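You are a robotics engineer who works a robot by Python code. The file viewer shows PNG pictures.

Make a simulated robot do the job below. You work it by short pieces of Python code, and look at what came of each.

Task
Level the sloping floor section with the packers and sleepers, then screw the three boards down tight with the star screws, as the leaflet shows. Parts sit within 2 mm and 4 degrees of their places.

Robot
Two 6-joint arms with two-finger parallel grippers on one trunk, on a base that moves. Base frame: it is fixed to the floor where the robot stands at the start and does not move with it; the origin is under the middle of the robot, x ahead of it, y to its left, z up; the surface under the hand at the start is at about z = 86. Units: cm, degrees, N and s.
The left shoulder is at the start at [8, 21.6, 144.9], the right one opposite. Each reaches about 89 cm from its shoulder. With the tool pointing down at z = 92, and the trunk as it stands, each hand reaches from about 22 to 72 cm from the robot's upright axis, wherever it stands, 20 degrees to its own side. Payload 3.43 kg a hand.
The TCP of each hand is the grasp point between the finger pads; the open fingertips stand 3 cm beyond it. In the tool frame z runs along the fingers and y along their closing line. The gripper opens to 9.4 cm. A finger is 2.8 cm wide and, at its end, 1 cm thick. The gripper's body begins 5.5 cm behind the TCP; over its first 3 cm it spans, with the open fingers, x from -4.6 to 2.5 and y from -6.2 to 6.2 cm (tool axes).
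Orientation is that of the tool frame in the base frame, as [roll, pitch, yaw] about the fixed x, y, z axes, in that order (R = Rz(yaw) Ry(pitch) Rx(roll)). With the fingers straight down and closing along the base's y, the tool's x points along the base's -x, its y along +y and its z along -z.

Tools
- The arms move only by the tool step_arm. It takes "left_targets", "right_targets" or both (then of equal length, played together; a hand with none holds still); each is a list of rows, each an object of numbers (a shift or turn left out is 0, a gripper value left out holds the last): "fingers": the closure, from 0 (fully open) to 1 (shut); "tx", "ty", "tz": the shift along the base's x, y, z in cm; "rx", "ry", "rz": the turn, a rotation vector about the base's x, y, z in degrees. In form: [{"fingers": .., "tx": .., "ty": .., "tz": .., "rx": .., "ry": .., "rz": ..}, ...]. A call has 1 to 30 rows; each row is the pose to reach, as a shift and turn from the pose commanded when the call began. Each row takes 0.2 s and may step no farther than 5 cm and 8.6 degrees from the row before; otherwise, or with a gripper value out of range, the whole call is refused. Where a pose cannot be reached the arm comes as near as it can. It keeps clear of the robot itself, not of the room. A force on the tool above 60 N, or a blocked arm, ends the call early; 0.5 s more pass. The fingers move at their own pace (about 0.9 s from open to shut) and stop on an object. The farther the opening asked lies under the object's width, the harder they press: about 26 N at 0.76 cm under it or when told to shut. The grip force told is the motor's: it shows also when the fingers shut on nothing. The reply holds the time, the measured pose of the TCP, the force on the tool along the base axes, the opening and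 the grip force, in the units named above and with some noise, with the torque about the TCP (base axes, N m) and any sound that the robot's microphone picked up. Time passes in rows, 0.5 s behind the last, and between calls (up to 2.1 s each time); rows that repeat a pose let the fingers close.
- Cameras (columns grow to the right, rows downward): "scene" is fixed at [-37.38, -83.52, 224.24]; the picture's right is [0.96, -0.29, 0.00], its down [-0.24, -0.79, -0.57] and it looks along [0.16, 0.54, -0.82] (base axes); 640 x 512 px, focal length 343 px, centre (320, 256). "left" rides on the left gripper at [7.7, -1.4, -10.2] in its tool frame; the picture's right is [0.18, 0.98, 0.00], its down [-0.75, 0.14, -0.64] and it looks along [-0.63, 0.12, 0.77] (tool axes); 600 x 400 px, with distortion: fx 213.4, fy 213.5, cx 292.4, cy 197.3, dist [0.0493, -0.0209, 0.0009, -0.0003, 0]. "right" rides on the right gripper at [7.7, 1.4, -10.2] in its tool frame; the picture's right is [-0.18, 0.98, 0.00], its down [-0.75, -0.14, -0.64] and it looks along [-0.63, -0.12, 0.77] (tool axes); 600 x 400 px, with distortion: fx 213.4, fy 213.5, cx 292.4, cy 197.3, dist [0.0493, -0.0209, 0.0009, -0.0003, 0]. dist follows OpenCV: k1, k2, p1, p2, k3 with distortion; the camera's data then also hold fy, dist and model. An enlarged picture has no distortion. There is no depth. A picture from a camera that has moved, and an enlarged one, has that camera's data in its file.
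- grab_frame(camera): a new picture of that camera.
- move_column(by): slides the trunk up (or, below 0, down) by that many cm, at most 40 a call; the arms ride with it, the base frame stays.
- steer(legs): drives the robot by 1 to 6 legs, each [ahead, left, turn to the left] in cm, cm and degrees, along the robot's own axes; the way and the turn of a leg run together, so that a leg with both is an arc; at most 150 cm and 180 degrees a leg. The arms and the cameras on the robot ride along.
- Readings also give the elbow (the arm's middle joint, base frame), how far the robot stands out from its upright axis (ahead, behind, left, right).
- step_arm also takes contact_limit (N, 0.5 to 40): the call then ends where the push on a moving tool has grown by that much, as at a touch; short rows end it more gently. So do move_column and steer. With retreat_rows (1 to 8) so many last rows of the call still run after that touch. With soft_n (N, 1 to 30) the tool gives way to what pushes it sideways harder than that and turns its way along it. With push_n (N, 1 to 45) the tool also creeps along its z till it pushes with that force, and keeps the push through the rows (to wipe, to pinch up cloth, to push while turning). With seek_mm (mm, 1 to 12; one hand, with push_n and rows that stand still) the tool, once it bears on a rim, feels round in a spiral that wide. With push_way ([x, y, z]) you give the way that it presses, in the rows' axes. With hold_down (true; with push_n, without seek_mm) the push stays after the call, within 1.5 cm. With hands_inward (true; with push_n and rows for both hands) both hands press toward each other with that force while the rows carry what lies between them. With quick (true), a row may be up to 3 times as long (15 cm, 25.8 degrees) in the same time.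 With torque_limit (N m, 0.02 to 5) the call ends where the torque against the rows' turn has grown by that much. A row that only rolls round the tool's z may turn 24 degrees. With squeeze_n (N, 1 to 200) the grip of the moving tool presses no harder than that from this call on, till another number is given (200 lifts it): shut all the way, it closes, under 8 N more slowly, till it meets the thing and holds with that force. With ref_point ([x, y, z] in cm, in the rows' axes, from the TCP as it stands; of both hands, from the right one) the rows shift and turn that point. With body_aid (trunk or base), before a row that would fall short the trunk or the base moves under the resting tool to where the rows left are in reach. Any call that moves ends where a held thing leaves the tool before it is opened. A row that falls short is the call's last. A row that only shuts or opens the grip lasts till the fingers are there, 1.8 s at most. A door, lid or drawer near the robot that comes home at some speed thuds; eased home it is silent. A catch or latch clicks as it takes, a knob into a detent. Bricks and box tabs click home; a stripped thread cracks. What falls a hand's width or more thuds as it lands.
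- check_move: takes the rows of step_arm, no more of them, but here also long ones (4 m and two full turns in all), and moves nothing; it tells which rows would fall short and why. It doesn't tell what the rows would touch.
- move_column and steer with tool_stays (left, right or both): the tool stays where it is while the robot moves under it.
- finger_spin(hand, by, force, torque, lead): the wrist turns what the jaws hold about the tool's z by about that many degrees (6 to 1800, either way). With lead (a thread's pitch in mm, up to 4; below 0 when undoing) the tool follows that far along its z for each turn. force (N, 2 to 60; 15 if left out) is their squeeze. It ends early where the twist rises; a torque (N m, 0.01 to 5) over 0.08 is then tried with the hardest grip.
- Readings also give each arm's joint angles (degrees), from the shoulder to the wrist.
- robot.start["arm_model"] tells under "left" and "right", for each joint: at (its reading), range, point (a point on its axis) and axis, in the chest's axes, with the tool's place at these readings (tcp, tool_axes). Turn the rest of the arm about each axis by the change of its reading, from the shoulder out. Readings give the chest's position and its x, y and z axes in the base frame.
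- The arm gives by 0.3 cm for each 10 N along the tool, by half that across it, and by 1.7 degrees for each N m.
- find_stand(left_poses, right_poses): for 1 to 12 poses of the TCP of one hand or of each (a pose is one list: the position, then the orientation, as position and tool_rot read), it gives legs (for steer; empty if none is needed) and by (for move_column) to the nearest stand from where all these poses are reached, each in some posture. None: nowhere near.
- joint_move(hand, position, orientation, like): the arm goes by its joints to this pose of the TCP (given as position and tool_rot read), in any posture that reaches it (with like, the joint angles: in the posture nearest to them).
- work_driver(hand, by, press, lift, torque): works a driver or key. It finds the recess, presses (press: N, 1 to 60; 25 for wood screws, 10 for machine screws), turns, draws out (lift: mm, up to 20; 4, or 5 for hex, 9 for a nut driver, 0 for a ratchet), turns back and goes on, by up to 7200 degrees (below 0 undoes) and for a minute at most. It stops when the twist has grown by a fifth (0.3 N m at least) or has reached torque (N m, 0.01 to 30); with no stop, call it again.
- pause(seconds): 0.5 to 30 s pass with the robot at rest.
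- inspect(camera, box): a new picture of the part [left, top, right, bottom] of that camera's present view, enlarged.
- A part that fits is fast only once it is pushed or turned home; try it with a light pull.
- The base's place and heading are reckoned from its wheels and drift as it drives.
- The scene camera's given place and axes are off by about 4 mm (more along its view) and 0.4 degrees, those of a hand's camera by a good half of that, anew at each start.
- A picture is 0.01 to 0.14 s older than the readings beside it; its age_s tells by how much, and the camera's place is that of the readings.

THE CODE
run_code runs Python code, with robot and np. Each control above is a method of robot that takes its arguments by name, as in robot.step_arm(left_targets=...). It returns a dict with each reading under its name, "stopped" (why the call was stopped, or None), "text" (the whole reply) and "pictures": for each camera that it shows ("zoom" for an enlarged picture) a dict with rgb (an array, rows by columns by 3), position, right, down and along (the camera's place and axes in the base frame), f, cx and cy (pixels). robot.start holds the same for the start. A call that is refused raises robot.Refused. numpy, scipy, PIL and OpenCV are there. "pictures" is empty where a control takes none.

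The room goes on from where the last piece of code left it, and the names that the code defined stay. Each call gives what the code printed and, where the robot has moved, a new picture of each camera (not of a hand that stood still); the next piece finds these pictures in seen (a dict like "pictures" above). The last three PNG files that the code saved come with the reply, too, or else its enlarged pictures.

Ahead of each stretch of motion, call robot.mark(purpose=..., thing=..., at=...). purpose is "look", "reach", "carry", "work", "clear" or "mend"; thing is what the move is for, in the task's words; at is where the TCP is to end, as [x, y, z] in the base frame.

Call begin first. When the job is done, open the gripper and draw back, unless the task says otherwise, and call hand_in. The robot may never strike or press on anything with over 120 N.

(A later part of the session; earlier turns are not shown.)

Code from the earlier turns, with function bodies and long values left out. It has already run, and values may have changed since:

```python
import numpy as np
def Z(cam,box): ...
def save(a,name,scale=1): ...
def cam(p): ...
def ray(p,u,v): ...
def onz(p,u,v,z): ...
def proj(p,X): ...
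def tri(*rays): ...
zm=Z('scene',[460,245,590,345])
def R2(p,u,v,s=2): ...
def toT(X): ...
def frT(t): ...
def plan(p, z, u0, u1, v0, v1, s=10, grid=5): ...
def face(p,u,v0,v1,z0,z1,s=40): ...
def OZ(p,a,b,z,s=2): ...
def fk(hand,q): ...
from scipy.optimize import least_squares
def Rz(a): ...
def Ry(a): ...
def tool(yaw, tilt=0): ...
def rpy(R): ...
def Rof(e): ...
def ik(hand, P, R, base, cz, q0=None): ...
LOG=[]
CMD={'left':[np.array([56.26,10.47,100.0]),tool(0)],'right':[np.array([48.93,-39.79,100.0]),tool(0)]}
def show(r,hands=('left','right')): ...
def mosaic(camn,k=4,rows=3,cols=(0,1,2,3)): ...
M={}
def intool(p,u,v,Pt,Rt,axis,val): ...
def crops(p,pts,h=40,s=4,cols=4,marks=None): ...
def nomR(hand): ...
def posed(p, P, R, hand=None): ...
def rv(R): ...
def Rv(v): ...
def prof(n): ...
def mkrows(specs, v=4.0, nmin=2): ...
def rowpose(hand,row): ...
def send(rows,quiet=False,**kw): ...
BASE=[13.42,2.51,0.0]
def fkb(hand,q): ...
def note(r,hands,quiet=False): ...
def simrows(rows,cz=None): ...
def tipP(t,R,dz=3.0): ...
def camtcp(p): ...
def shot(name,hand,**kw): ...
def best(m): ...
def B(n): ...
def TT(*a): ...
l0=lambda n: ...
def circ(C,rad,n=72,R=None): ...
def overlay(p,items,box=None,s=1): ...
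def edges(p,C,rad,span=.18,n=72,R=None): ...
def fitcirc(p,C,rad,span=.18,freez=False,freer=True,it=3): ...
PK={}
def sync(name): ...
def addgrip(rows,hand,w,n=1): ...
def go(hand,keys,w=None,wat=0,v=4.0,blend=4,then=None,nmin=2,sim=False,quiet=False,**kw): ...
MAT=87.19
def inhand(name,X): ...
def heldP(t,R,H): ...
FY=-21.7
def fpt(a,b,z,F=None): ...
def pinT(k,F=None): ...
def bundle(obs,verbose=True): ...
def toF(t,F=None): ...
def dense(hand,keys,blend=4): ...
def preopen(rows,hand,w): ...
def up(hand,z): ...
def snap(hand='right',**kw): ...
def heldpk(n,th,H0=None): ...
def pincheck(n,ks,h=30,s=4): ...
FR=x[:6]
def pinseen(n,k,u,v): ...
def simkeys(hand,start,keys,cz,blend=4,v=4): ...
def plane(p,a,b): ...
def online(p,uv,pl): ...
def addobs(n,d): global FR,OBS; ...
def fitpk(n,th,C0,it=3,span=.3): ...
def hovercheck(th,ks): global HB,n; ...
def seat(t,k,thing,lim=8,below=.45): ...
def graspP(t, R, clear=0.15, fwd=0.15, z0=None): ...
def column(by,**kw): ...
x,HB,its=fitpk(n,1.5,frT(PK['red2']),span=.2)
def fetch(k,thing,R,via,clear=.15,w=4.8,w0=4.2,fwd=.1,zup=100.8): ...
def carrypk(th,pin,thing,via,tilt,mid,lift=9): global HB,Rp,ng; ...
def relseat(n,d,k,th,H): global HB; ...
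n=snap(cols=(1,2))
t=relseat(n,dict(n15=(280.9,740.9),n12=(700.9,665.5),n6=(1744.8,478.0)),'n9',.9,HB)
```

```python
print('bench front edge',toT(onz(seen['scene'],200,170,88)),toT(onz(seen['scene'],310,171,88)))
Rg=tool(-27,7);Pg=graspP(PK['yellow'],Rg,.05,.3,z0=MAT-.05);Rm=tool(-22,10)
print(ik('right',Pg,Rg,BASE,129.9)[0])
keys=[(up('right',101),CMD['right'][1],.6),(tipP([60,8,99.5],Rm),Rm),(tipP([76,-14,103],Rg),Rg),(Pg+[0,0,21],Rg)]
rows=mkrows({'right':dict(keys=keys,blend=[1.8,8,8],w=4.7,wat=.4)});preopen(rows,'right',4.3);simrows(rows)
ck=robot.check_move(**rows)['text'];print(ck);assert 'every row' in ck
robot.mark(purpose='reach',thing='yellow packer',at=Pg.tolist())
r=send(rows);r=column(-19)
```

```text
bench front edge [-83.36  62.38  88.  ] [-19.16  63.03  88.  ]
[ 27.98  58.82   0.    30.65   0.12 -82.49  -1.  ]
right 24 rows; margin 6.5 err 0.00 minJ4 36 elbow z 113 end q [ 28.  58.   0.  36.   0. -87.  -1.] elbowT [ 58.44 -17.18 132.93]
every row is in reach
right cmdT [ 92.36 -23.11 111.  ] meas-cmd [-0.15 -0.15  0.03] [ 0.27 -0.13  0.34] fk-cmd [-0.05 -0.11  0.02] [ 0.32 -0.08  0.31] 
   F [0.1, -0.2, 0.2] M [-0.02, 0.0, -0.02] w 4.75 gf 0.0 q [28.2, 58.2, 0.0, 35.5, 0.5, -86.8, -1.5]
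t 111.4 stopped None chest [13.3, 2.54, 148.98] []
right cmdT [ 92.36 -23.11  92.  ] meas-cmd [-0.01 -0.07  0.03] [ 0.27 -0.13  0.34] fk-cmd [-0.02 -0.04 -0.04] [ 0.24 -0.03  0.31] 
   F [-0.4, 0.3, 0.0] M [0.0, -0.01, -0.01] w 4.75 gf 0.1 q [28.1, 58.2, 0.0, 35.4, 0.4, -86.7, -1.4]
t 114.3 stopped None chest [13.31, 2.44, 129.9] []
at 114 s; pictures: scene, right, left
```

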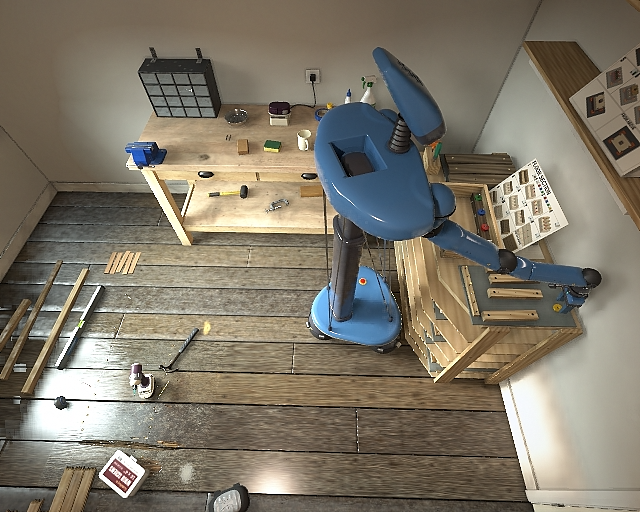

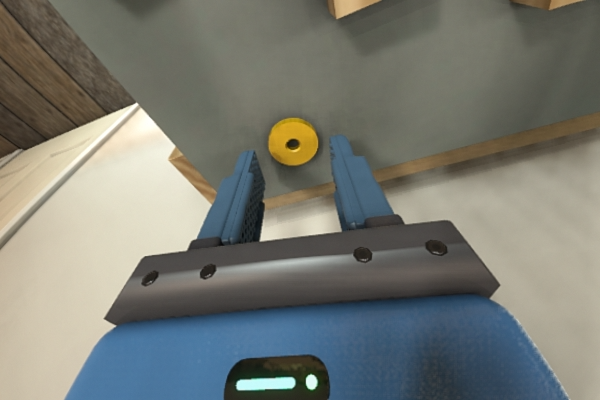

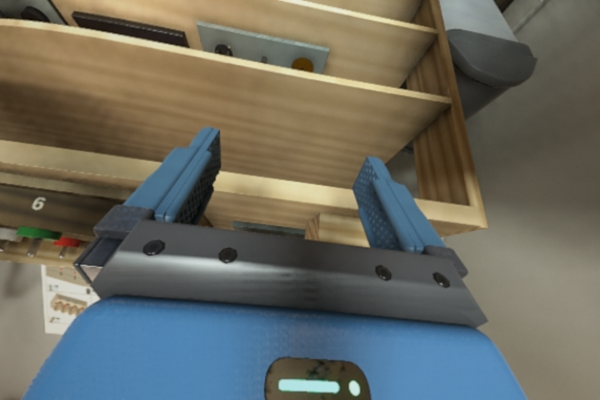

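```python
print(LOG[-1]['left_ft_force'])
n=snap(cols=(1,2));x,H,its=fitpk(n,.6,frT(PK['yellow']),span=.2);PK['yellow']=toT(x[:3]);mat=x[2]-.6
save(overlay(B(n),its,s=.8),'a.png')
R=CMD['right'][1];Pg=graspP(PK['yellow'],R,.06,.3,z0=mat)
r=go('right',[(Pg,R)],v=1.0,then=2.4)
```

```text
[0.8, -0.1, 0.1]
R28 pic-cmd [-0.13  0.03 -0.02] [ 0.27 -0.15  0.16]
R28 top [ 92.18 -23.09  87.74] bottom [ 92.19 -23.09  87.14] tilt -0.1 H [0.74 0.01 4.79] e 0.003
right cmdT [ 92.37 -23.13  90.01] meas-cmd [0.04 0.01 0.06] [-0.25  0.09  0.12] fk-cmd [ 0.1  -0.06  0.09] [-0.36  0.01  0.  ] 
   F [0.1, -0.4, 1.9] M [-0.03, -0.01, -0.02] w 3.43 gf 26.3 q [28.0, 59.2, 0.0, 30.0, 0.1, -82.1, -1.3]
t 115.9 stopped None chest [13.32, 2.44, 129.9] []
at 116 s; pictures: scene, right, a.png
```

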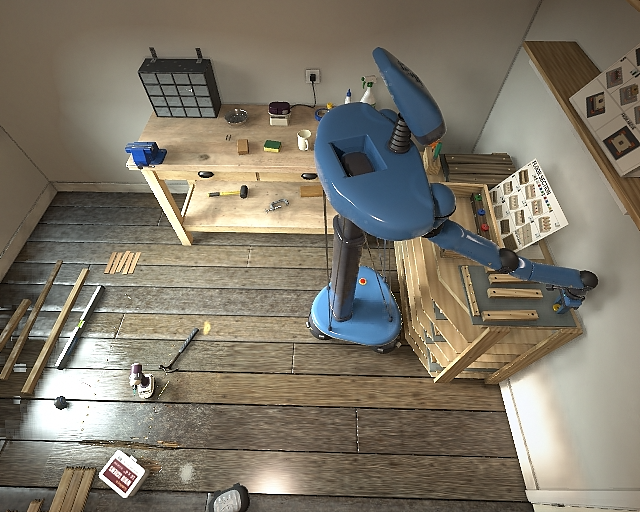

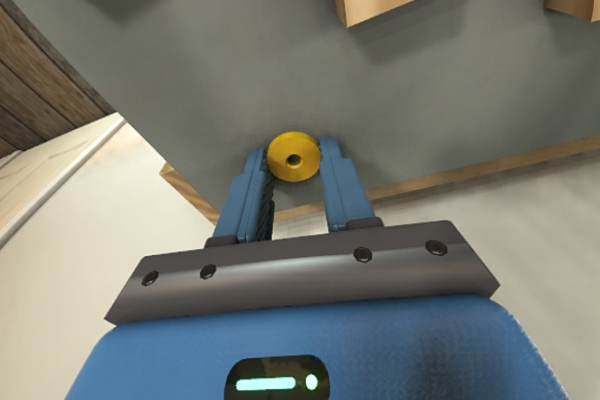

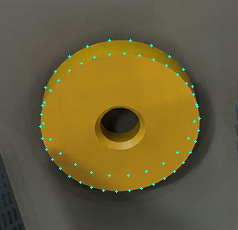

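```python
n=snap(cols=(1,2));x,HB,its=fitpk(n,.6,frT(PK['yellow']),span=.2);save(overlay(B(n),its),'a.png')
Rp=tool(FY,7);tp=pinT('n6');Pe=heldP([tp[0],tp[1],97.4],Rp,HB);Rm=tool(FY,11)
robot.mark(purpose='carry',thing='yellow packer',at=Pe.tolist())
r=column(17)
keys=[(heldP([68,0,99.5],Rm,HB),Rm),(heldP([54,30,98],Rp,HB),Rp),(Pe,Rp)]
rows=mkrows({'right':dict(keys=keys,blend=[10,5])});simrows(rows)
ck=robot.check_move(**rows)['text'];print(ck);assert 'every row' in ck
r=send(rows)
```

```text
R29 pic-cmd [-0.    0.03  0.  ] [-0.25 -0.05 -0.08]
R29 top [ 92.21 -23.06  87.8 ] bottom [ 92.21 -23.06  87.2 ] tilt -0.0 H [0.58 0.04 2.82] e 0.001
right cmdT [ 92.43 -23.13 106.97] meas-cmd [-0.01 -0.03 -0.2 ] [0.14 0.03 0.12] fk-cmd [ 0.07  0.12 -0.08] [0.08 0.04 0.09] 
   F [0.0, 1.7, -0.1] M [0.03, 0.0, 0.01] w 3.43 gf 26.3 q [27.9, 59.2, 0.0, 29.8, 0.2, -82.0, -1.3]
t 118.6 stopped None chest [13.38, 2.48, 146.75] []
right 22 rows; margin 7.2 err 0.00 minJ4 39 elbow z 112 end q [-48.  34.   0.  65.  -7. -97.  69.] elbowT [ 35.85   9.88 118.97]
every row is in reach
right cmdT [ 51.43  38.84 100.27] meas-cmd [-0.01  0.09 -0.03] [ 0.22  0.02 -0.08] fk-cmd [-0.07  0.11 -0.07] [ 0.14 -0.01 -0.03] 
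   F [0.2, 0.4, -0.2] M [-0.02, 0.0, 0.02] w 3.43 gf 25.4 q [-47.9, 34.2, 0.0, 65.3, -6.5, -96.9, 68.7]
t 123.3 stopped None chest [13.37, 2.52, 146.75] []
at 123 s; pictures: scene, right, left, a.png
```

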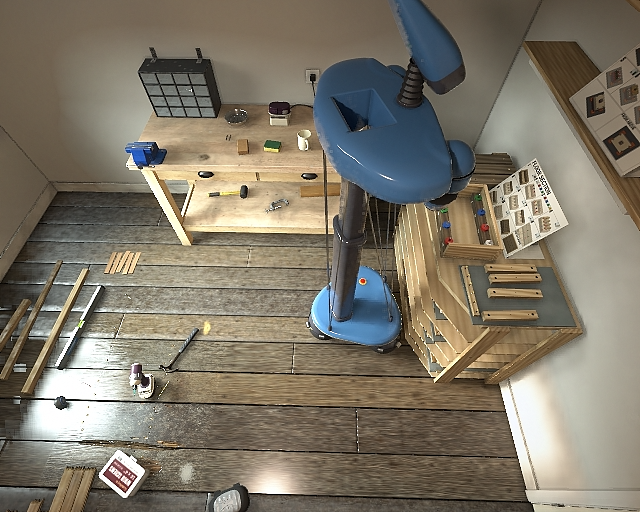

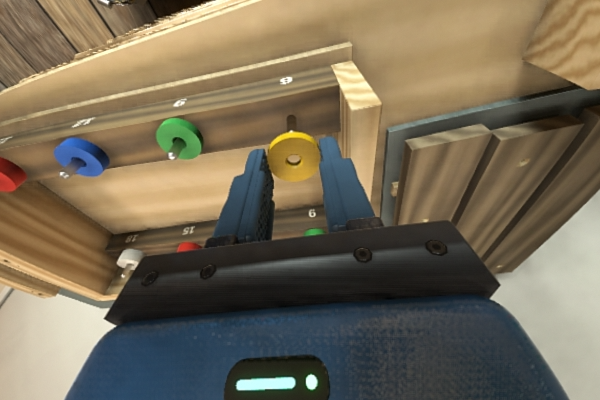

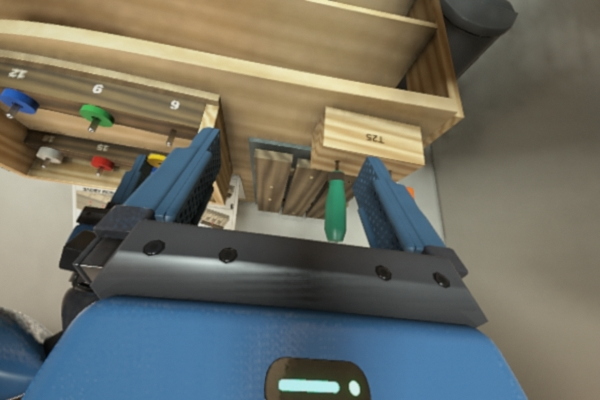

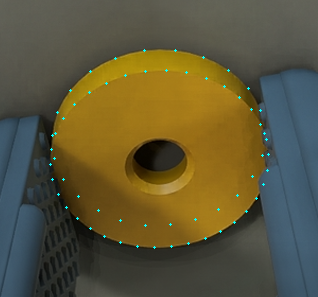

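```python
hovercheck(.6,['n12','n9','n6'])
```

```text
R30 pic-cmd [-0.09  0.22 -0.06] [ 0.25  0.01 -0.15]
R30 top [51.11 39.   97.94] bottom [51.11 39.   97.34] tilt 0.3 H [0.57 0.04 2.82] e 0.005
at 123 s; pictures: a.png
```

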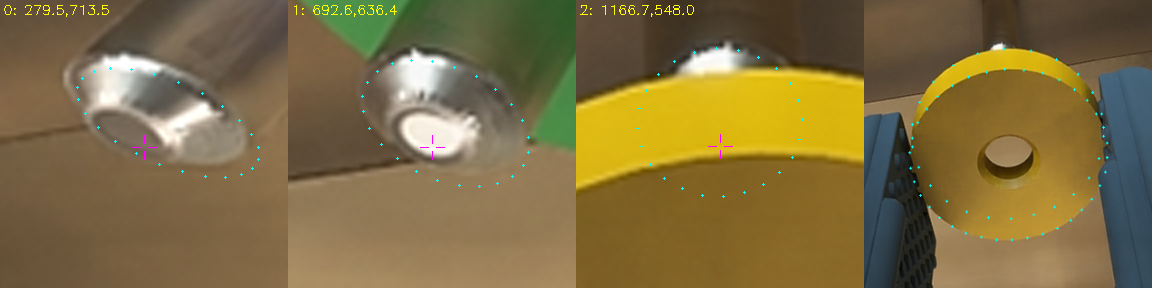

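```python
t=relseat(n,dict(n12=(275.2,710),n9=(692.1,633.4),n6=(1167.5,546.3)),'n6',.6,HB)
r=seat(t+[-.01,0,0],'n6','yellow packer',lim=9,below=.25)
```

```text
FR [59.71 23.38 -3.38 18.81  9.99 94.7 ] mount [-0.03 -0.03  0.03  0.18 -0.09  0.08]
pose adj [-0.02  0.   -0.02] [0.01 0.   0.02]
pin [51.22 38.89 94.7 ] [51.21 38.89 94.7 ] packer [51.16 38.98 97.92]
t 126.4 stopped None chest [13.21, 2.58, 146.85] []
F [-0.2, -0.3, 7.9] packer bottom [51.28 38.84 92.12] expected 91.95
at 126 s; pictures: scene, right
```

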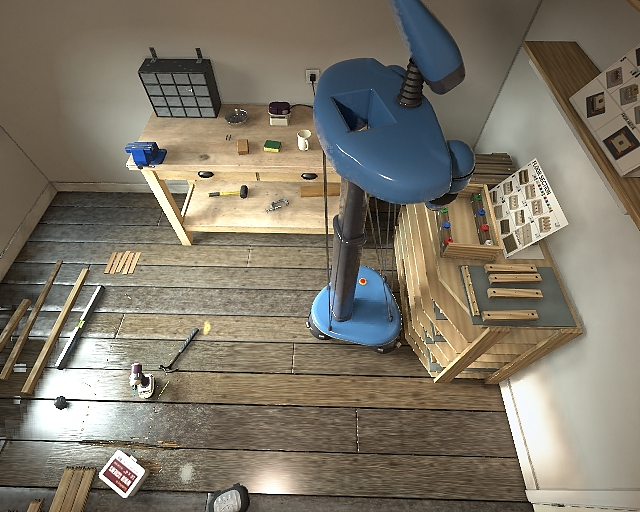

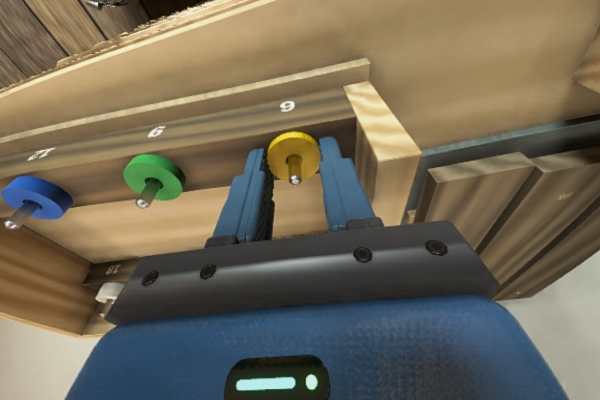

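```python
n=snap();
p1=B('R1')
for z in (89.6,89.7,89.8):
    X=[toT(onz(p1,a+500,b,z)) for a,b in ((668,214),(656,316),(619,630),(596,835),(591,872))]
    print(z,X[0],X[-1],[round(float(np.linalg.norm(x-X[0])),2) for x in X],'R2',toT(onz(B('R2'),1830,291,z)),toT(onz(B('R2'),1868,173,z)),'R3',toT(onz(B('R3'),900+1212,200+150,z)))
ZS=89.7
def pl(n,z,u0,u1,v0,v1,s=20,grid=2): return plan(B(n),z,u0,u1,v0,v1,s,grid)
save(np.hstack([pl('R1',ZS,57,91,-29,1),pl('R4',ZS,57,91,-29,1)]),'a.png')
```

```text
R31 pic-cmd [0.01 0.05 0.33] [ 0.05 -0.   -0.03]
89.6 [ 65.24 -17.14  89.6 ] [ 84.16 -17.38  89.6 ] [0.0, 1.84, 9.51, 17.17, 18.92] R2 [ 84.11 -17.03  89.6 ] [ 82.31 -17.02  89.6 ] R3 [ 82.38 -17.04  89.6 ]
89.7 [ 65.23 -17.14  89.7 ] [ 84.06 -17.38  89.7 ] [0.0, 1.83, 9.46, 17.09, 18.82] R2 [ 84.04 -17.1   89.7 ] [ 82.26 -17.08  89.7 ] R3 [ 82.29 -17.15  89.7 ]
89.8 [ 65.22 -17.14  89.8 ] [ 83.95 -17.38  89.8 ] [0.0, 1.82, 9.42, 17.0, 18.73] R2 [ 83.97 -17.16  89.8 ] [ 82.2  -17.15  89.8 ] R3 [ 82.2  -17.25  89.8 ]
at 126 s; pictures: a.png
```

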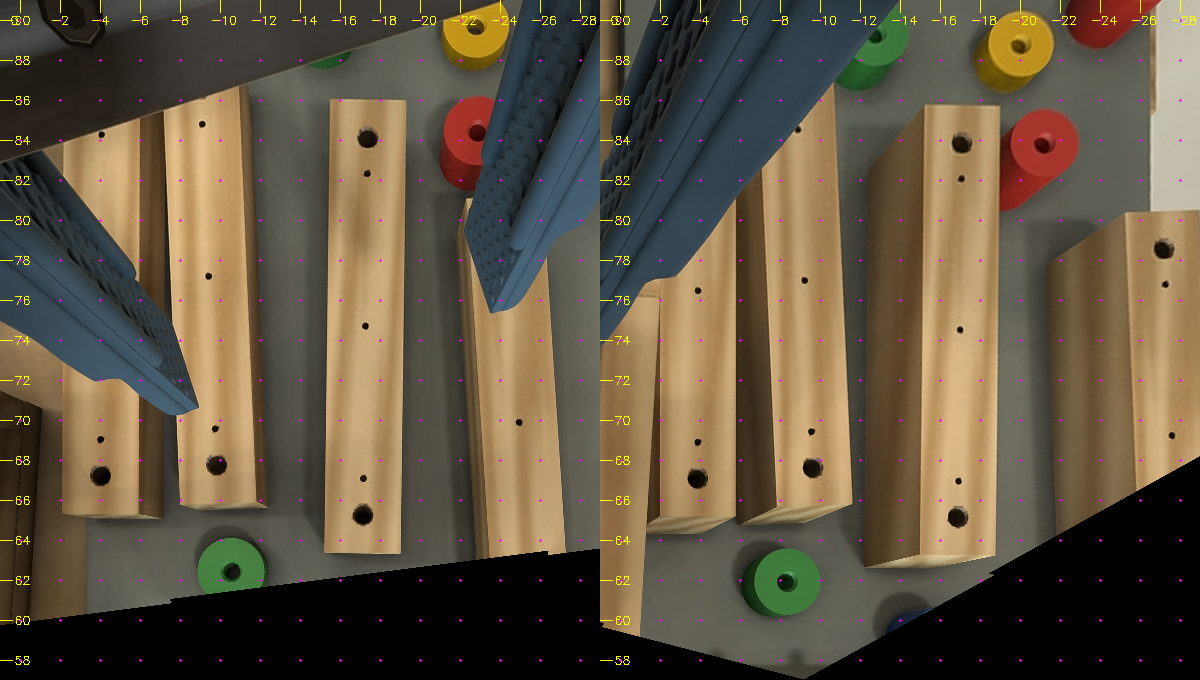

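```python
zm2=Z('scene',[460,245,590,345])
save(np.hstack([zm['rgb'],zm2['rgb']]),'a.png')
save(np.hstack([pl(k,ZS,70,92,-32,-12) for k in ('R2','R3','R7')]),'b.png')
```

```text
at 126 s; pictures: a.png, b.png
```

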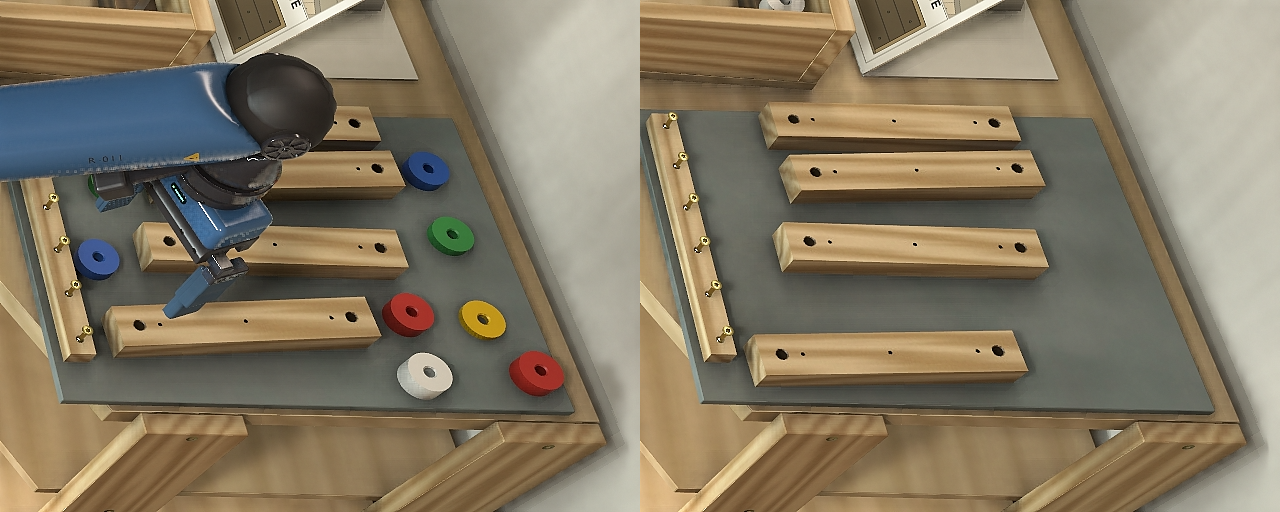

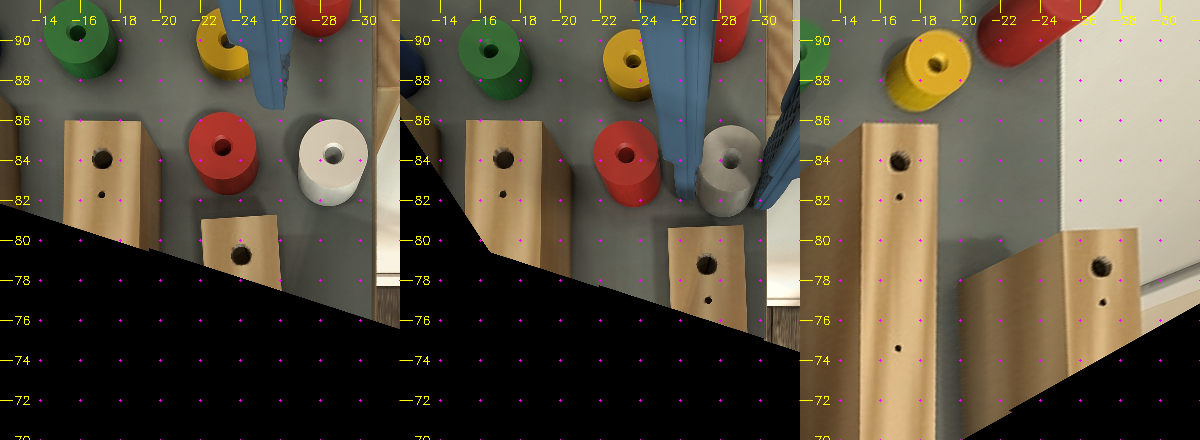

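```python
SL={'s1':[(60.0,-27.9),(78.8,-27.35)],'s2':[(65.2,-17.1),(84.05,-17.2)],'s3':[(67.75,-9.8),(86.55,-9.0)],'s4':[(67.2,-4.0),(86.0,-4.05)]}
def slpose(k):
    a,b=np.array(SL[k]);c=(a+b)/2;yaw=np.degrees(np.arctan2(b[1]-a[1],b[0]-a[0]))-18;return c,yaw
STILT=8
c,yaw=slpose('s4');Rg=tool(yaw,STILT);Pg=graspP(c,Rg,.45,0.1);Rm=tool(FY,11)
keys=[(up('right',101),CMD['right'][1],.6),(tipP([56,28,98.3],Rm),Rm),(tipP([70,-2,98.4],Rm),Rm),(Pg+[0,0,8],Rg),(Pg+[0,0,4.5],Rg,.6)]
rows=mkrows({'right':dict(keys=keys,blend=[1.8,6,4,2],w=4.5,wat=.4)});preopen(rows,'right',4.2);simrows(rows)
ck=robot.check_move(**rows)['text'];print(ck);assert 'every row' in ck
robot.mark(purpose='reach',thing='sleeper',at=Pg.tolist())
r=send(rows)
```

```text
right 20 rows; margin 9.3 err 0.00 minJ4 55 elbow z 112 end q [  9.  20.   0.  78.  -1. -91.   9.] elbowT [ 42.12  -9.   114.17]
every row is in reach
right cmdT [76.54 -4.02 94.97] meas-cmd [-0.06 -0.04 -0.42] [-0.28  0.09  0.01] fk-cmd [ 0.03  0.02 -0.28] [-0.23  0.02  0.02] 
   F [0.9, -0.2, 0.1] M [0.03, 0.01, 0.0] w 4.54 gf 0.0 q [8.9, 20.4, 0.0, 77.7, -1.5, -90.2, 9.1]
t 132.3 stopped None chest [13.36, 2.48, 146.83] []
at 132 s; pictures: scene, right
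```

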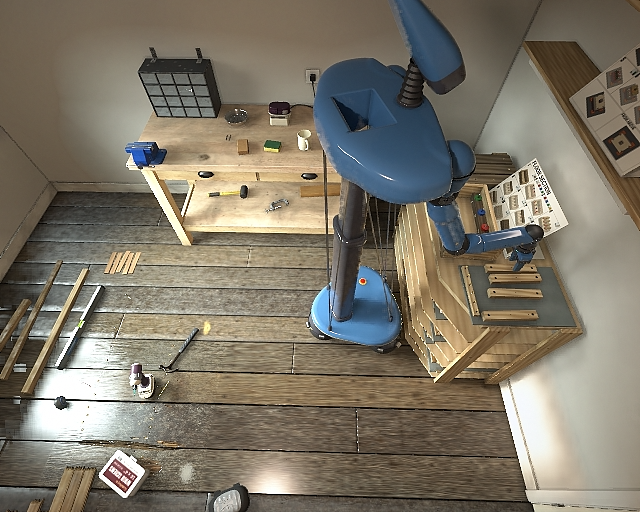

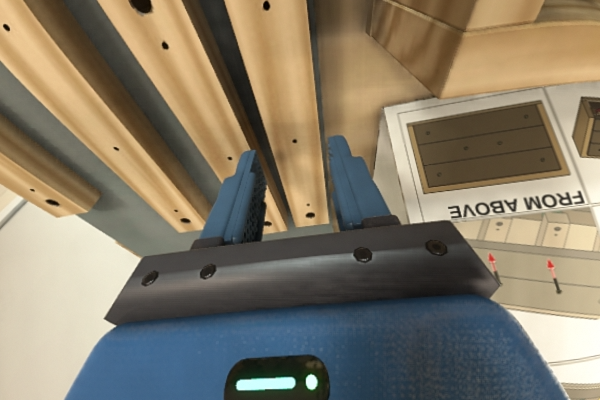

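```python
n=snap();save(plan(B(n),ZS,66,90,-22,4,35,1),'a.png')
```

```text
R32 pic-cmd [-0.1  -0.08 -0.26] [-0.26  0.02 -0.12]
at 132 s; pictures: a.png
```

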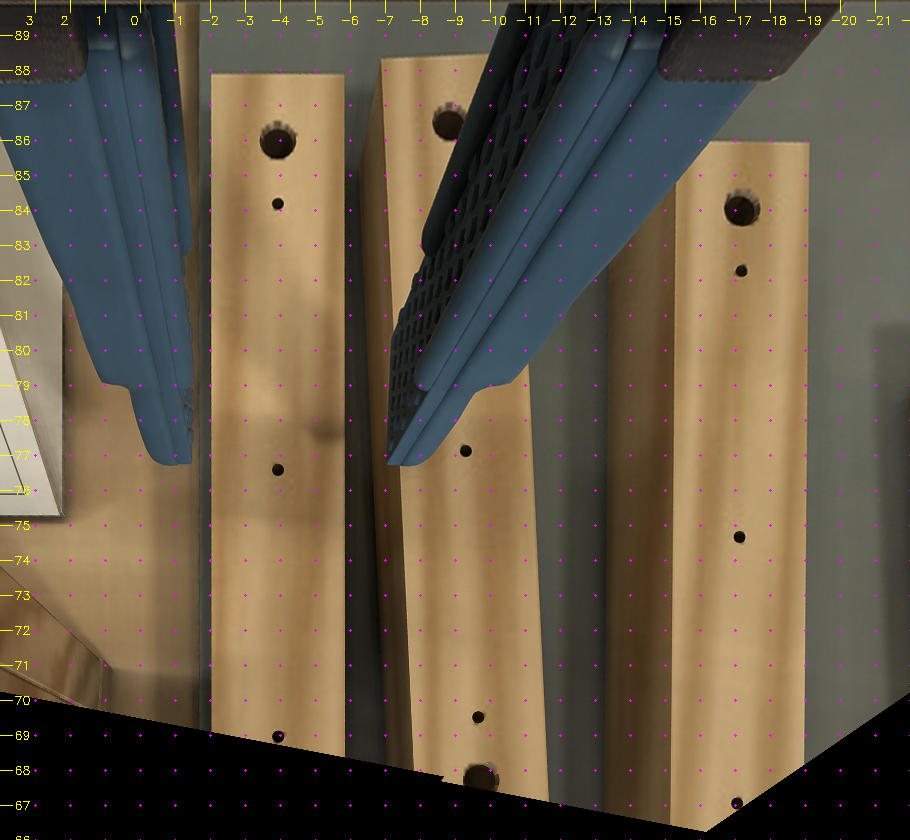

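```python
def blob(p,t,z=None,rad=.5,s=60,dark=True):
    z=t[2] if z is None else z
    im=plan(p,z,t[0]-rad,t[0]+rad,t[1]-rad,t[1]+rad,s,0).astype(float).mean(2)
    lo,hi=np.percentile(im,2),np.percentile(im,70);w=np.clip(((lo+hi)/2-im)/((hi-lo)*.3)+.5,0,1)
    yy,xx=np.mgrid[:im.shape[0],:im.shape[1]];A=w.sum()
    return np.array([t[0]+rad-((w*yy).sum()/A+.5)/s,t[1]+rad-((w*xx).sum()/A+.5)/s,z]),2*np.sqrt(A/np.pi)/s
def slfit(p,k,z=None,offs=(-7.6,0,7.6)):
    a,b=np.array(SL[k]);c=(a+b)/2;d=(b-a)/np.linalg.norm(b-a);pts=[];os=[]
    for o in offs:
        t,dia=blob(p,np.r_[c+o*d,z or ZS]);t,dia=blob(p,t,rad=.35)
        if .22<dia<.4: pts.append(t[:2]);os.append(o)
        print('  ',k,o,t,'dia %.2f'%dia)
    A=np.linalg.lstsq(np.c_[np.ones(len(os)),os],np.array(pts),rcond=None)[0];sc=np.linalg.norm(A[1]);d=A[1]/sc
    print(k,'centre',A[0],'yaw %.2f'%(np.degrees(np.arctan2(d[1],d[0]))-18),'scale %.4f'%sc);return [A[0]-9.4*d,A[0]+9.4*d]
SL['s4']=slfit(B(n),'s4');SL['s3']=slfit(B(n),'s3',offs=(-7.6,0));SL['s2']=slfit(B(n),'s2',offs=(0,7.6))
c,yaw=slpose('s4');Rg=tool(yaw,STILT);Pg=graspP(c+[0,.1],Rg,.5,0.1)
r=go('right',[(Pg+[0,0,3.2],Rg),(Pg,Rg)],v=.5,blend=.4,contact_limit=6)
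if r['stopped'] is None: r=send({'right_targets':[dict(fingers=1-2.6/9.4,ty=-.1)]})
save(np.zeros((8,8,3)),'a.png')
```

```text
s4 -7.6 [68.65 -3.92 89.7 ] dia 0.63
   s4 0 [76.57 -3.94 89.7 ] dia 0.34
   s4 7.6 [84.17 -3.94 89.7 ] dia 0.33
s4 centre [76.57 -3.94] yaw -17.96 scale 0.9997
   s3 -7.6 [69.5  -9.67 89.7 ] dia 0.35
   s3 0 [77.11 -9.31 89.7 ] dia 0.34
s3 centre [77.11 -9.31] yaw -15.32 scale 1.0023
   s2 0 [ 74.65 -17.13  89.7 ] dia 0.34
   s2 7.6 [ 82.26 -17.19  89.7 ] dia 0.34
s2 centre [ 74.65 -17.13] yaw -18.43 scale 1.0002
right cmdT [76.51 -3.84 90.52] meas-cmd [ 0.02 -0.1  -0.08] [-0.31 -0.   -0.18] fk-cmd [ 0.13 -0.03 -0.03] [-0.28  0.02 -0.27] 
   F [-0.1, 0.0, 0.0] M [0.01, 0.0, 0.01] w 4.54 gf 0.2 q [8.7, 20.9, 0.0, 69.4, -1.6, -82.4, 9.6]
t 134.9 stopped None chest [13.34, 2.48, 146.83] []
right cmdT [76.55 -3.94 90.52] meas-cmd [ 0.02 -0.24 -0.21] [ 0.25 -0.19 -0.2 ] fk-cmd [ 0.03 -0.06 -0.03] [ 0.23 -0.15 -0.17] 
   F [-0.1, 0.8, 0.9] M [-0.06, -0.01, 0.04] w 3.75 gf 25.7 q [9.1, 20.7, 0.0, 69.7, -1.0, -82.4, 9.1]
t 135.6 stopped None chest [13.34, 2.49, 146.83] []
at 136 s; pictures: scene, right, a.png
```

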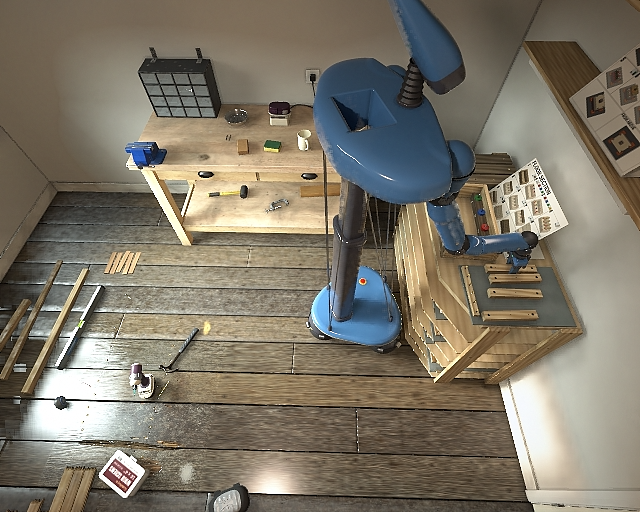

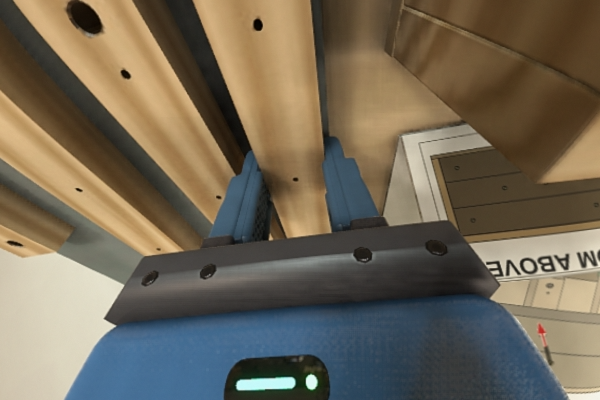

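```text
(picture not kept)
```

```python
def slheld(n,k):
    # sleeper lying on the mat, in the hand: its top centre and axes in the tool frame
    p=B(n);P,R=best(M[n]);a,b=np.array(SL[k]);c=(a+b)/2;d=(b-a)/18.8
    t0,d0=blob(p,np.r_[c,ZS]);t0,d0=blob(p,t0,rad=.35);t1,d1=blob(p,np.r_[c-7.6*d,ZS]);t1,d1=blob(p,t1,rad=.35)
    o=cam(p)[0];X0,X1=frT(t0),frT(t1);s=7.6/np.linalg.norm(X0-X1);Y0=o+(X0-o)*s;Y1=o+(X1-o)*s
    print('pilots',t0,t1,d0,d1,'scale %.4f'%s,'top',toT(Y0))
    ex=(Y0-Y1)/7.6;S=np.c_[ex,np.cross([0,0,1],ex),[0,0,1]]
    H=R.T@(Y0-P);A=R.T@S;print('H',H,'axes',A.round(4).tolist());return H,A
def frameR(): return Rz(FR[2]-18)
def slP(a,b,zb,R=None):
    R=frameR()@SA.T if R is None else R
    return frT(fpt(a,b,zb+2.5))-R@SH,R
def carrysl(k,b):
    global SH,SA,n
    n=snap();SH,SA=slheld(n,k);P,R=CMD['right'];tt=toT(P)
    Pe,Re=slP(-.5,b,96.9);Rm=Rv(-5*Re[:,1])@Re
    keys=[(P+[0,0,10.8],R,.7),(frT([min(63,tt[0]),min(tt[1]+6,-3),102.0]),Rm)]+([(slP(-.5,b-6,97.8,Rm)[0],Rm)] if b>-10 else [])+[(Pe,Re)]
    rows=mkrows({'right':dict(keys=keys,blend=[3,5,3][:len(keys)-1])},v=3.6);simrows(rows)
    ck=robot.check_move(**rows)['text'];print(ck);assert 'every row' in ck
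    robot.mark(purpose='carry',thing='sleeper',at=Pe.tolist())
    return send(rows)
r=carrysl('s4',15);save(np.zeros((8,8,3)),'a.png')
```

```text
R33 pic-cmd [-0.17 -0.2  -0.07] [ 0.19 -0.09 -0.36]
pilots [76.57 -4.03 89.7 ] [68.99 -4.03 89.7 ] 0.3421968103110902 0.34404087059562377 scale 1.0029 top [76.59 -4.04 89.67]
H [0.08 0.04 0.76] axes [[-0.9901, 0.0037, -0.1404], [0.0031, 1.0, 0.0046], [0.1404, 0.0041, -0.9901]]
right 22 rows; margin 9.8 err 0.00 minJ4 52 elbow z 111 end q [-40.  42.   0.  52.  -7. -89.  62.] elbowT [ 40.37  11.29 122.2 ]
every row is in reach
right cmdT [ 60.07  38.34 100.17] meas-cmd [-0.03 -0.06 -0.14] [-0.33  0.42  0.13] fk-cmd [-0.    0.01 -0.06] [-0.33  0.47  0.08] 
   F [-0.1, -0.5, -0.4] M [-0.01, 0.02, -0.02] w 3.75 gf 26.1 q [-40.2, 42.1, 0.0, 50.9, -6.9, -89.5, 61.5]
t 140.5 stopped None chest [13.35, 2.49, 146.83] []
at 140 s; pictures: scene, right, a.png
```

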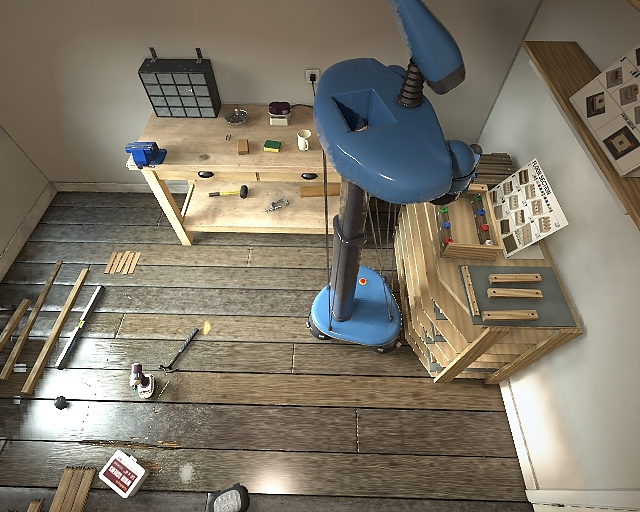

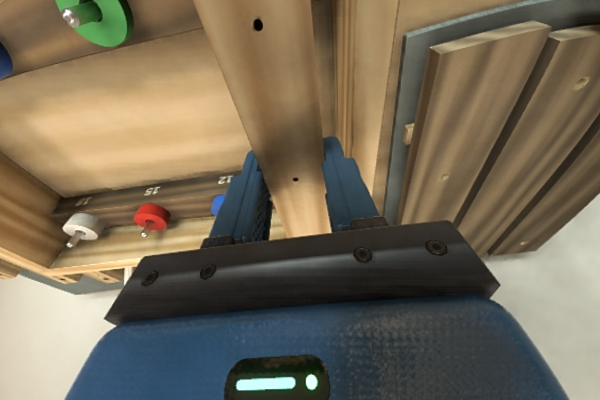

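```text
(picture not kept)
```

```python
def slcheck(ks):
    global n
    n=snap();p=B(n);P,R=best(M[n]);S=R@SA;C=P+R@SH
    q=proj(p,[C,C-7.6*S[:,0]])
    save(np.hstack([pincheck(n,ks,h=30),crops(p,list(q),h=30,cols=2)]),'a.png')
    print('centre',toF(toT(C)),'yaw err %.2f'%(np.degrees(np.arctan2(S[1,0],S[0,0]))+18-FR[2]),'pitch',S[2,:2]*57.3)
slcheck(['f15','f12','n12','n9'])
```

```text
R34 pic-cmd [-0.14  0.13 -0.03] [-0.24  0.39 -0.04]
centre [-0.55 15.   99.33] yaw err 0.06 pitch [-0.3  -0.44]
at 140 s; pictures: a.png
```

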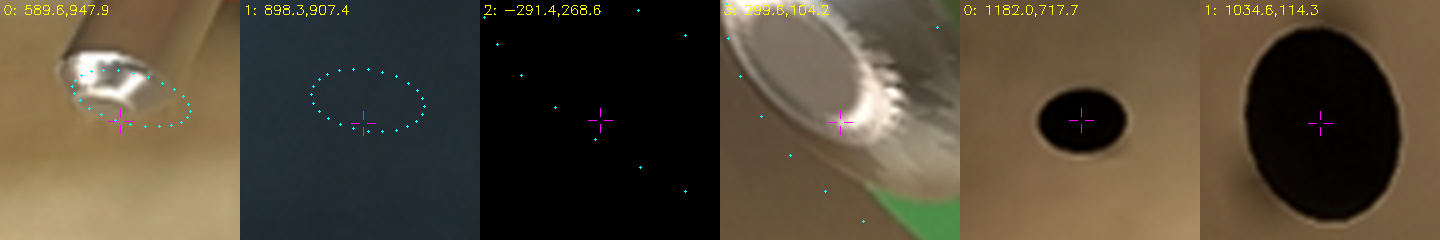

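```python
def sladj(n,d):
    global SH,SA
    P0_,R0_=best(M[n]);S0=R0_@SA;C0=P0_+R0_@SH;q=proj(B(n),[C0,C0-7.6*S0[:,0]])
    p,P,R=addobs(n,d);ex=(R@SA)[:,0];o,d0=ray(p,*q[0]);_,d1=ray(p,*q[1])
    # two points on the rays, 7.6 apart, with the known slope
    s=least_squares(lambda x:[np.linalg.norm(x[0]*d0-x[1]*d1)-7.6,(x[0]*d0-x[1]*d1)[2]-7.6*ex[2]],[14,10]).x
    C=o+s[0]*d0;ex=(s[0]*d0-s[1]*d1)/7.6;ey=np.cross((R@SA)[:,2],ex);ey/=np.linalg.norm(ey)
    SH=R.T@(C-P);SA=R.T@np.c_[ex,ey,np.cross(ex,ey)];CMD['right']=[P.copy(),R.copy()]
    ye=np.degrees(np.arctan2(ex[1],ex[0]))+18-FR[2];print('centre',toF(toT(C)),'yaw err %.2f'%ye,'H',SH);return ye
def slseat(b,ye,lim=14,da=0,db=0):
    R=Rz(-ye if abs(ye)>.15 else 0)@CMD['right'][1]
    keys=[(slP(-.35,b+db,95.7,R)[0],R),(slP(da,b+db,95.25,R)[0],R),(slP(da,b+db,92.25,R)[0],R)]
    robot.mark(purpose='carry',thing='sleeper',at=(keys[-1][0]+[0,0,.3]).tolist())
    r=go('right',keys,v=.5,blend=.25,contact_limit=lim,quiet=True)
    print('F',r['right_ft_force'],'M',r['right_ft_torque'],'top centre',toF(toT(np.array(r['right_position'])+CMD['right'][1]@SH)));return r
ye=sladj(n,dict(f15=(586,943.5),n9=(290.4,89.2)))
r=slseat(15,ye,da=-.02)
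```

```text
FR [59.71 23.38 -3.37 18.81  9.99 94.7 ] mount [-0.03 -0.03  0.03  0.18 -0.1   0.09]
pose adj [ 0.03 -0.01  0.  ] [-0.   -0.    0.02]
centre [-0.45 14.99 99.34] yaw err 0.17 H [0.01 0.02 0.76]
t 143.0 stopped None chest [13.36, 2.48, 146.83] []
F [1.5, -1.0, 2.2] M [-0.06, -0.07, -0.04] top centre [-0.09 15.04 95.03]
at 143 s; pictures: scene, right
```

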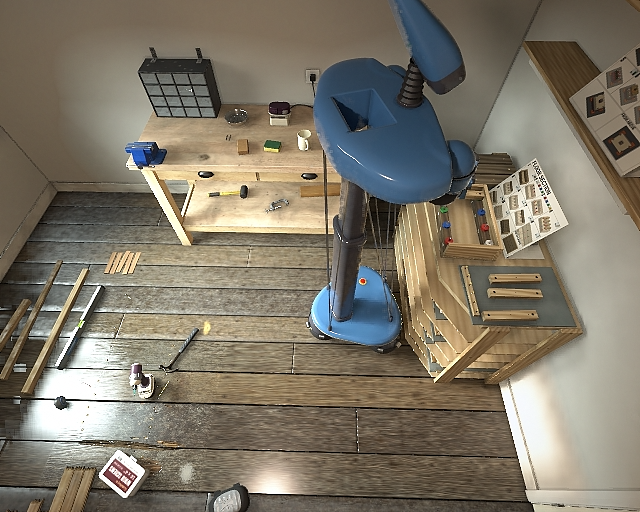

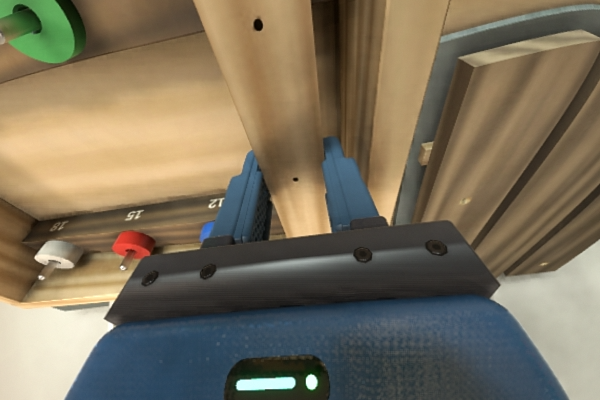

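```python
def fetchsl(k,w=5.2):
    global Rg,n
    n=snap();P,R=best(M[n]);print('top centre',toF(toT(P+R@SH)))
    fz=LOG[-1]['right_ft_force'][2];CMD['right'][0]=CMD['right'][0]-[0,0,.03*max(fz,0)]
    c,yaw=slpose(k);Rg=tool(yaw,STILT);Pg=graspP(c,Rg,.5,0.1);Rm=tool(FY,11);tt=toT(P)
    keys=[(up('right',101),CMD['right'][1],.6),(tipP([65,-5,98.4],Rm),Rm),(Pg+[0,0,7.5],Rg),(Pg+[0,0,4],Rg,.6)]
    rows=mkrows({'right':dict(keys=keys,blend=[1.8,5,2],w=w,wat=.4)});preopen(rows,'right',4.4);simrows(rows)
    ck=robot.check_move(**rows)['text'];print(ck);assert 'every row' in ck
    robot.mark(purpose='reach',thing='sleeper',at=Pg.tolist())
    r=send(rows);save(np.zeros((8,8,3)),'a.png');return r
def gripsl(k):
    global n,Rg
    n=snap();old=slpose(k);SL[k]=slfit(B(n),k,offs=(0,7.6));c,yaw=slpose(k)
    save(plan(B(n),ZS,c[0]-10,c[0]+13,c[1]-8,c[1]+8,15,2),'a.png')
    if np.linalg.norm(c-old[0])>.4 or abs(yaw-old[1])>1.5: print('MOVED');return
    Rg=tool(yaw,STILT);Pg=graspP(c+[0,-.03],Rg,.5,0.1)
    return go('right',[(Pg,Rg)],v=1.6,then=2.6)
r=fetchsl('s3')
```

```text
R35 pic-cmd [-0.13  0.06  0.4 ] [ 0.01 -0.21  0.03]
top centre [-0.09 15.07 95.13]
right 21 rows; margin 8.6 err 0.00 minJ4 39 elbow z 111 end q [ 16.  20.   0.  78.   0. -90.  -0.] elbowT [ 42.26 -10.82 114.15]
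every row is in reach
right cmdT [77.05 -9.31 94.52] meas-cmd [ 0.1  -0.27 -0.22] [ 0.22  0.04 -0.06] fk-cmd [ 0.2  -0.11 -0.12] [ 0.29  0.11 -0.06] 
   F [0.4, 0.6, 0.6] M [0.02, -0.01, -0.01] w 5.24 gf 0.1 q [15.7, 20.8, 0.0, 76.6, 0.3, -89.6, -0.3]
t 148.0 stopped None chest [13.34, 2.5, 146.83] []
at 148 s; pictures: scene, right, a.png
```

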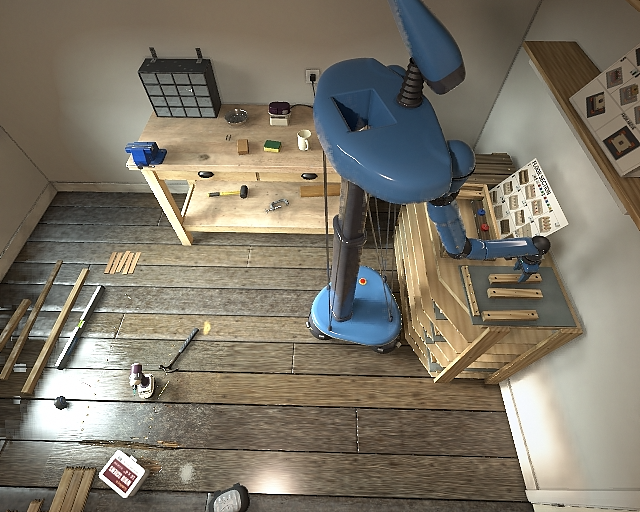

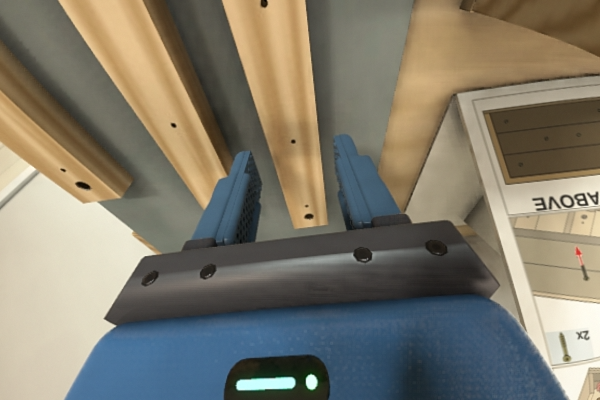

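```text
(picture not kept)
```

```python
r=gripsl('s3')
```

```text
R36 pic-cmd [ 0.09 -0.03 -0.13] [ 0.41  0.12 -0.15]
   s3 0 [77.08 -9.34 89.7 ] dia 0.34
   s3 7.6 [84.64 -9.01 89.7 ] dia 0.33
s3 centre [77.08 -9.34] yaw -15.48 scale 0.9948
right cmdT [77.02 -9.38 90.52] meas-cmd [-0.15  0.03 -0.02] [-0.15 -0.17  0.16] fk-cmd [-0.03  0.06 -0.06] [-0.14 -0.08  0.06] 
   F [-0.7, -0.5, 1.6] M [0.08, 0.07, -0.01] w 3.74 gf 25.7 q [15.5, 20.4, 0.0, 70.1, -0.1, -82.4, -0.1]
t 149.9 stopped None chest [13.32, 2.49, 146.83] []
at 150 s; pictures: scene, right, a.png
```

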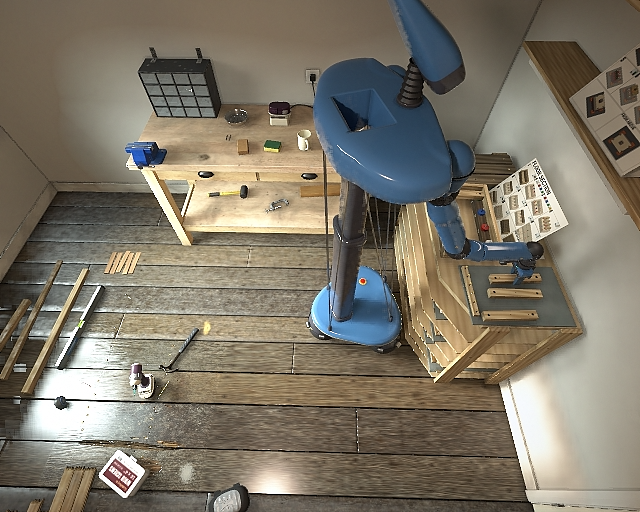

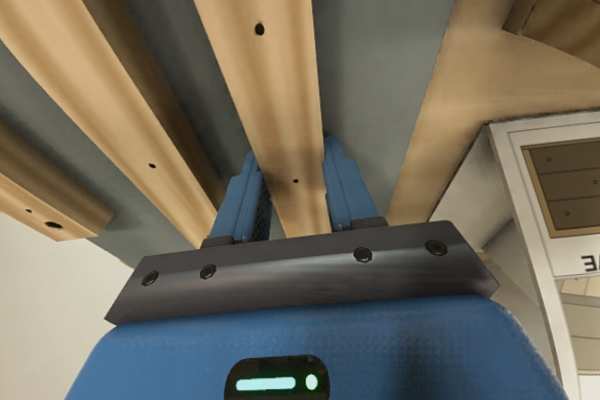

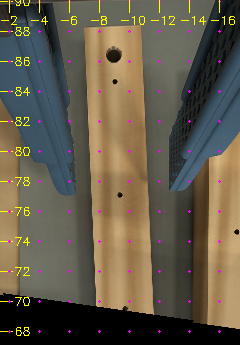

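```python
r=carrysl('s3',5);save(np.zeros((8,8,3)),'a.png')
```

```text
R37 pic-cmd [-0.15  0.06 -0.09] [-0.17 -0.09 -0.03]
pilots [77.09 -9.32 89.7 ] [69.48 -9.66 89.7 ] 0.34192671842539224 0.35392620568219574 scale 0.9985 top [77.07 -9.32 89.71]
H [-0.05  0.03  0.77] axes [[-0.9899, -0.0007, -0.1416], [-0.0005, 1.0, -0.0021], [0.1416, -0.002, -0.9899]]
right 20 rows; margin 9.7 err 0.00 minJ4 72 elbow z 111 end q [ -35.   25.    0.   81.   -7. -101.   55.] elbowT [ 37.44   3.36 115.53]
every row is in reach
right cmdT [ 59.35  28.38 100.15] meas-cmd [0.07 0.01 0.02] [0.02 0.25 0.01] fk-cmd [ 0.07 -0.   -0.04] [-0.02  0.26  0.07] 
   F [0.1, 0.1, -1.5] M [0.0, -0.01, 0.04] w 3.74 gf 26.3 q [-34.9, 25.1, 0.0, 80.2, -6.8, -101.0, 54.6]
t 154.4 stopped None chest [13.34, 2.49, 146.83] []
at 154 s; pictures: scene, right, a.png
```

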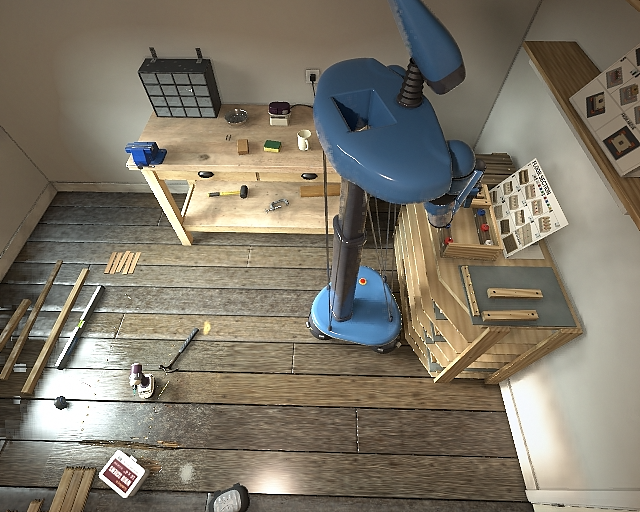

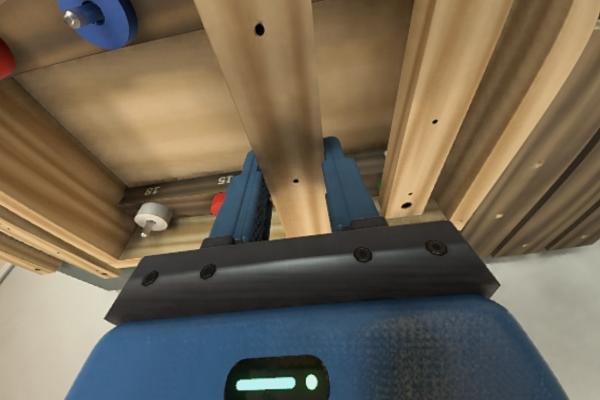

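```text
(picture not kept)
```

```python
slcheck(['f18','f15','n12'])
for a in (-7.6,0,7.6):
    print([toF(blob(B(n),blob(B(n),fpt(a,15,z))[0],rad=.35)[0]) for z in (95.05,95.25)])
save(M[n]['rgb'][::2,::2],'b.png')
```

```text
R38 pic-cmd [-0.08  0.13 -0.04] [ 0.1   0.19 -0.09]
centre [-0.49  5.04 99.37] yaw err 0.01 pitch [-0.23 -0.07]
code78:5: RuntimeWarning: invalid value encountered in divide
  lo,hi=np.percentile(im,2),np.percentile(im,70);w=np.clip(((lo+hi)/2-im)/((hi-lo)*.3)+.5,0,1)
Traceback (most recent call last):
  File "code85", line 3, in <module>
    print([toF(blob(B(n),blob(B(n),fpt(a,15,z))[0],rad=.35)[0]) for z in (95.05,95.25)])
               ~~~~^^^^^^^^^^^^^^^^^^^^^^^^^^^^^^^^^^^^^^^^
  File "code78", line 4, in blob
    im=plan(p,z,t[0]-rad,t[0]+rad,t[1]-rad,t[1]+rad,s,0).astype(float).mean(2)
       ~~~~^^^^^^^^^^^^^^^^^^^^^^^^^^^^^^^^^^^^^^^^^^^^^
  File "code6", line 9, in plan
    H=int((u1-u0)*s);W=int((v1-v0)*s)
ValueError: cannot convert float NaN to integer
at 154 s; pictures: a.png
```

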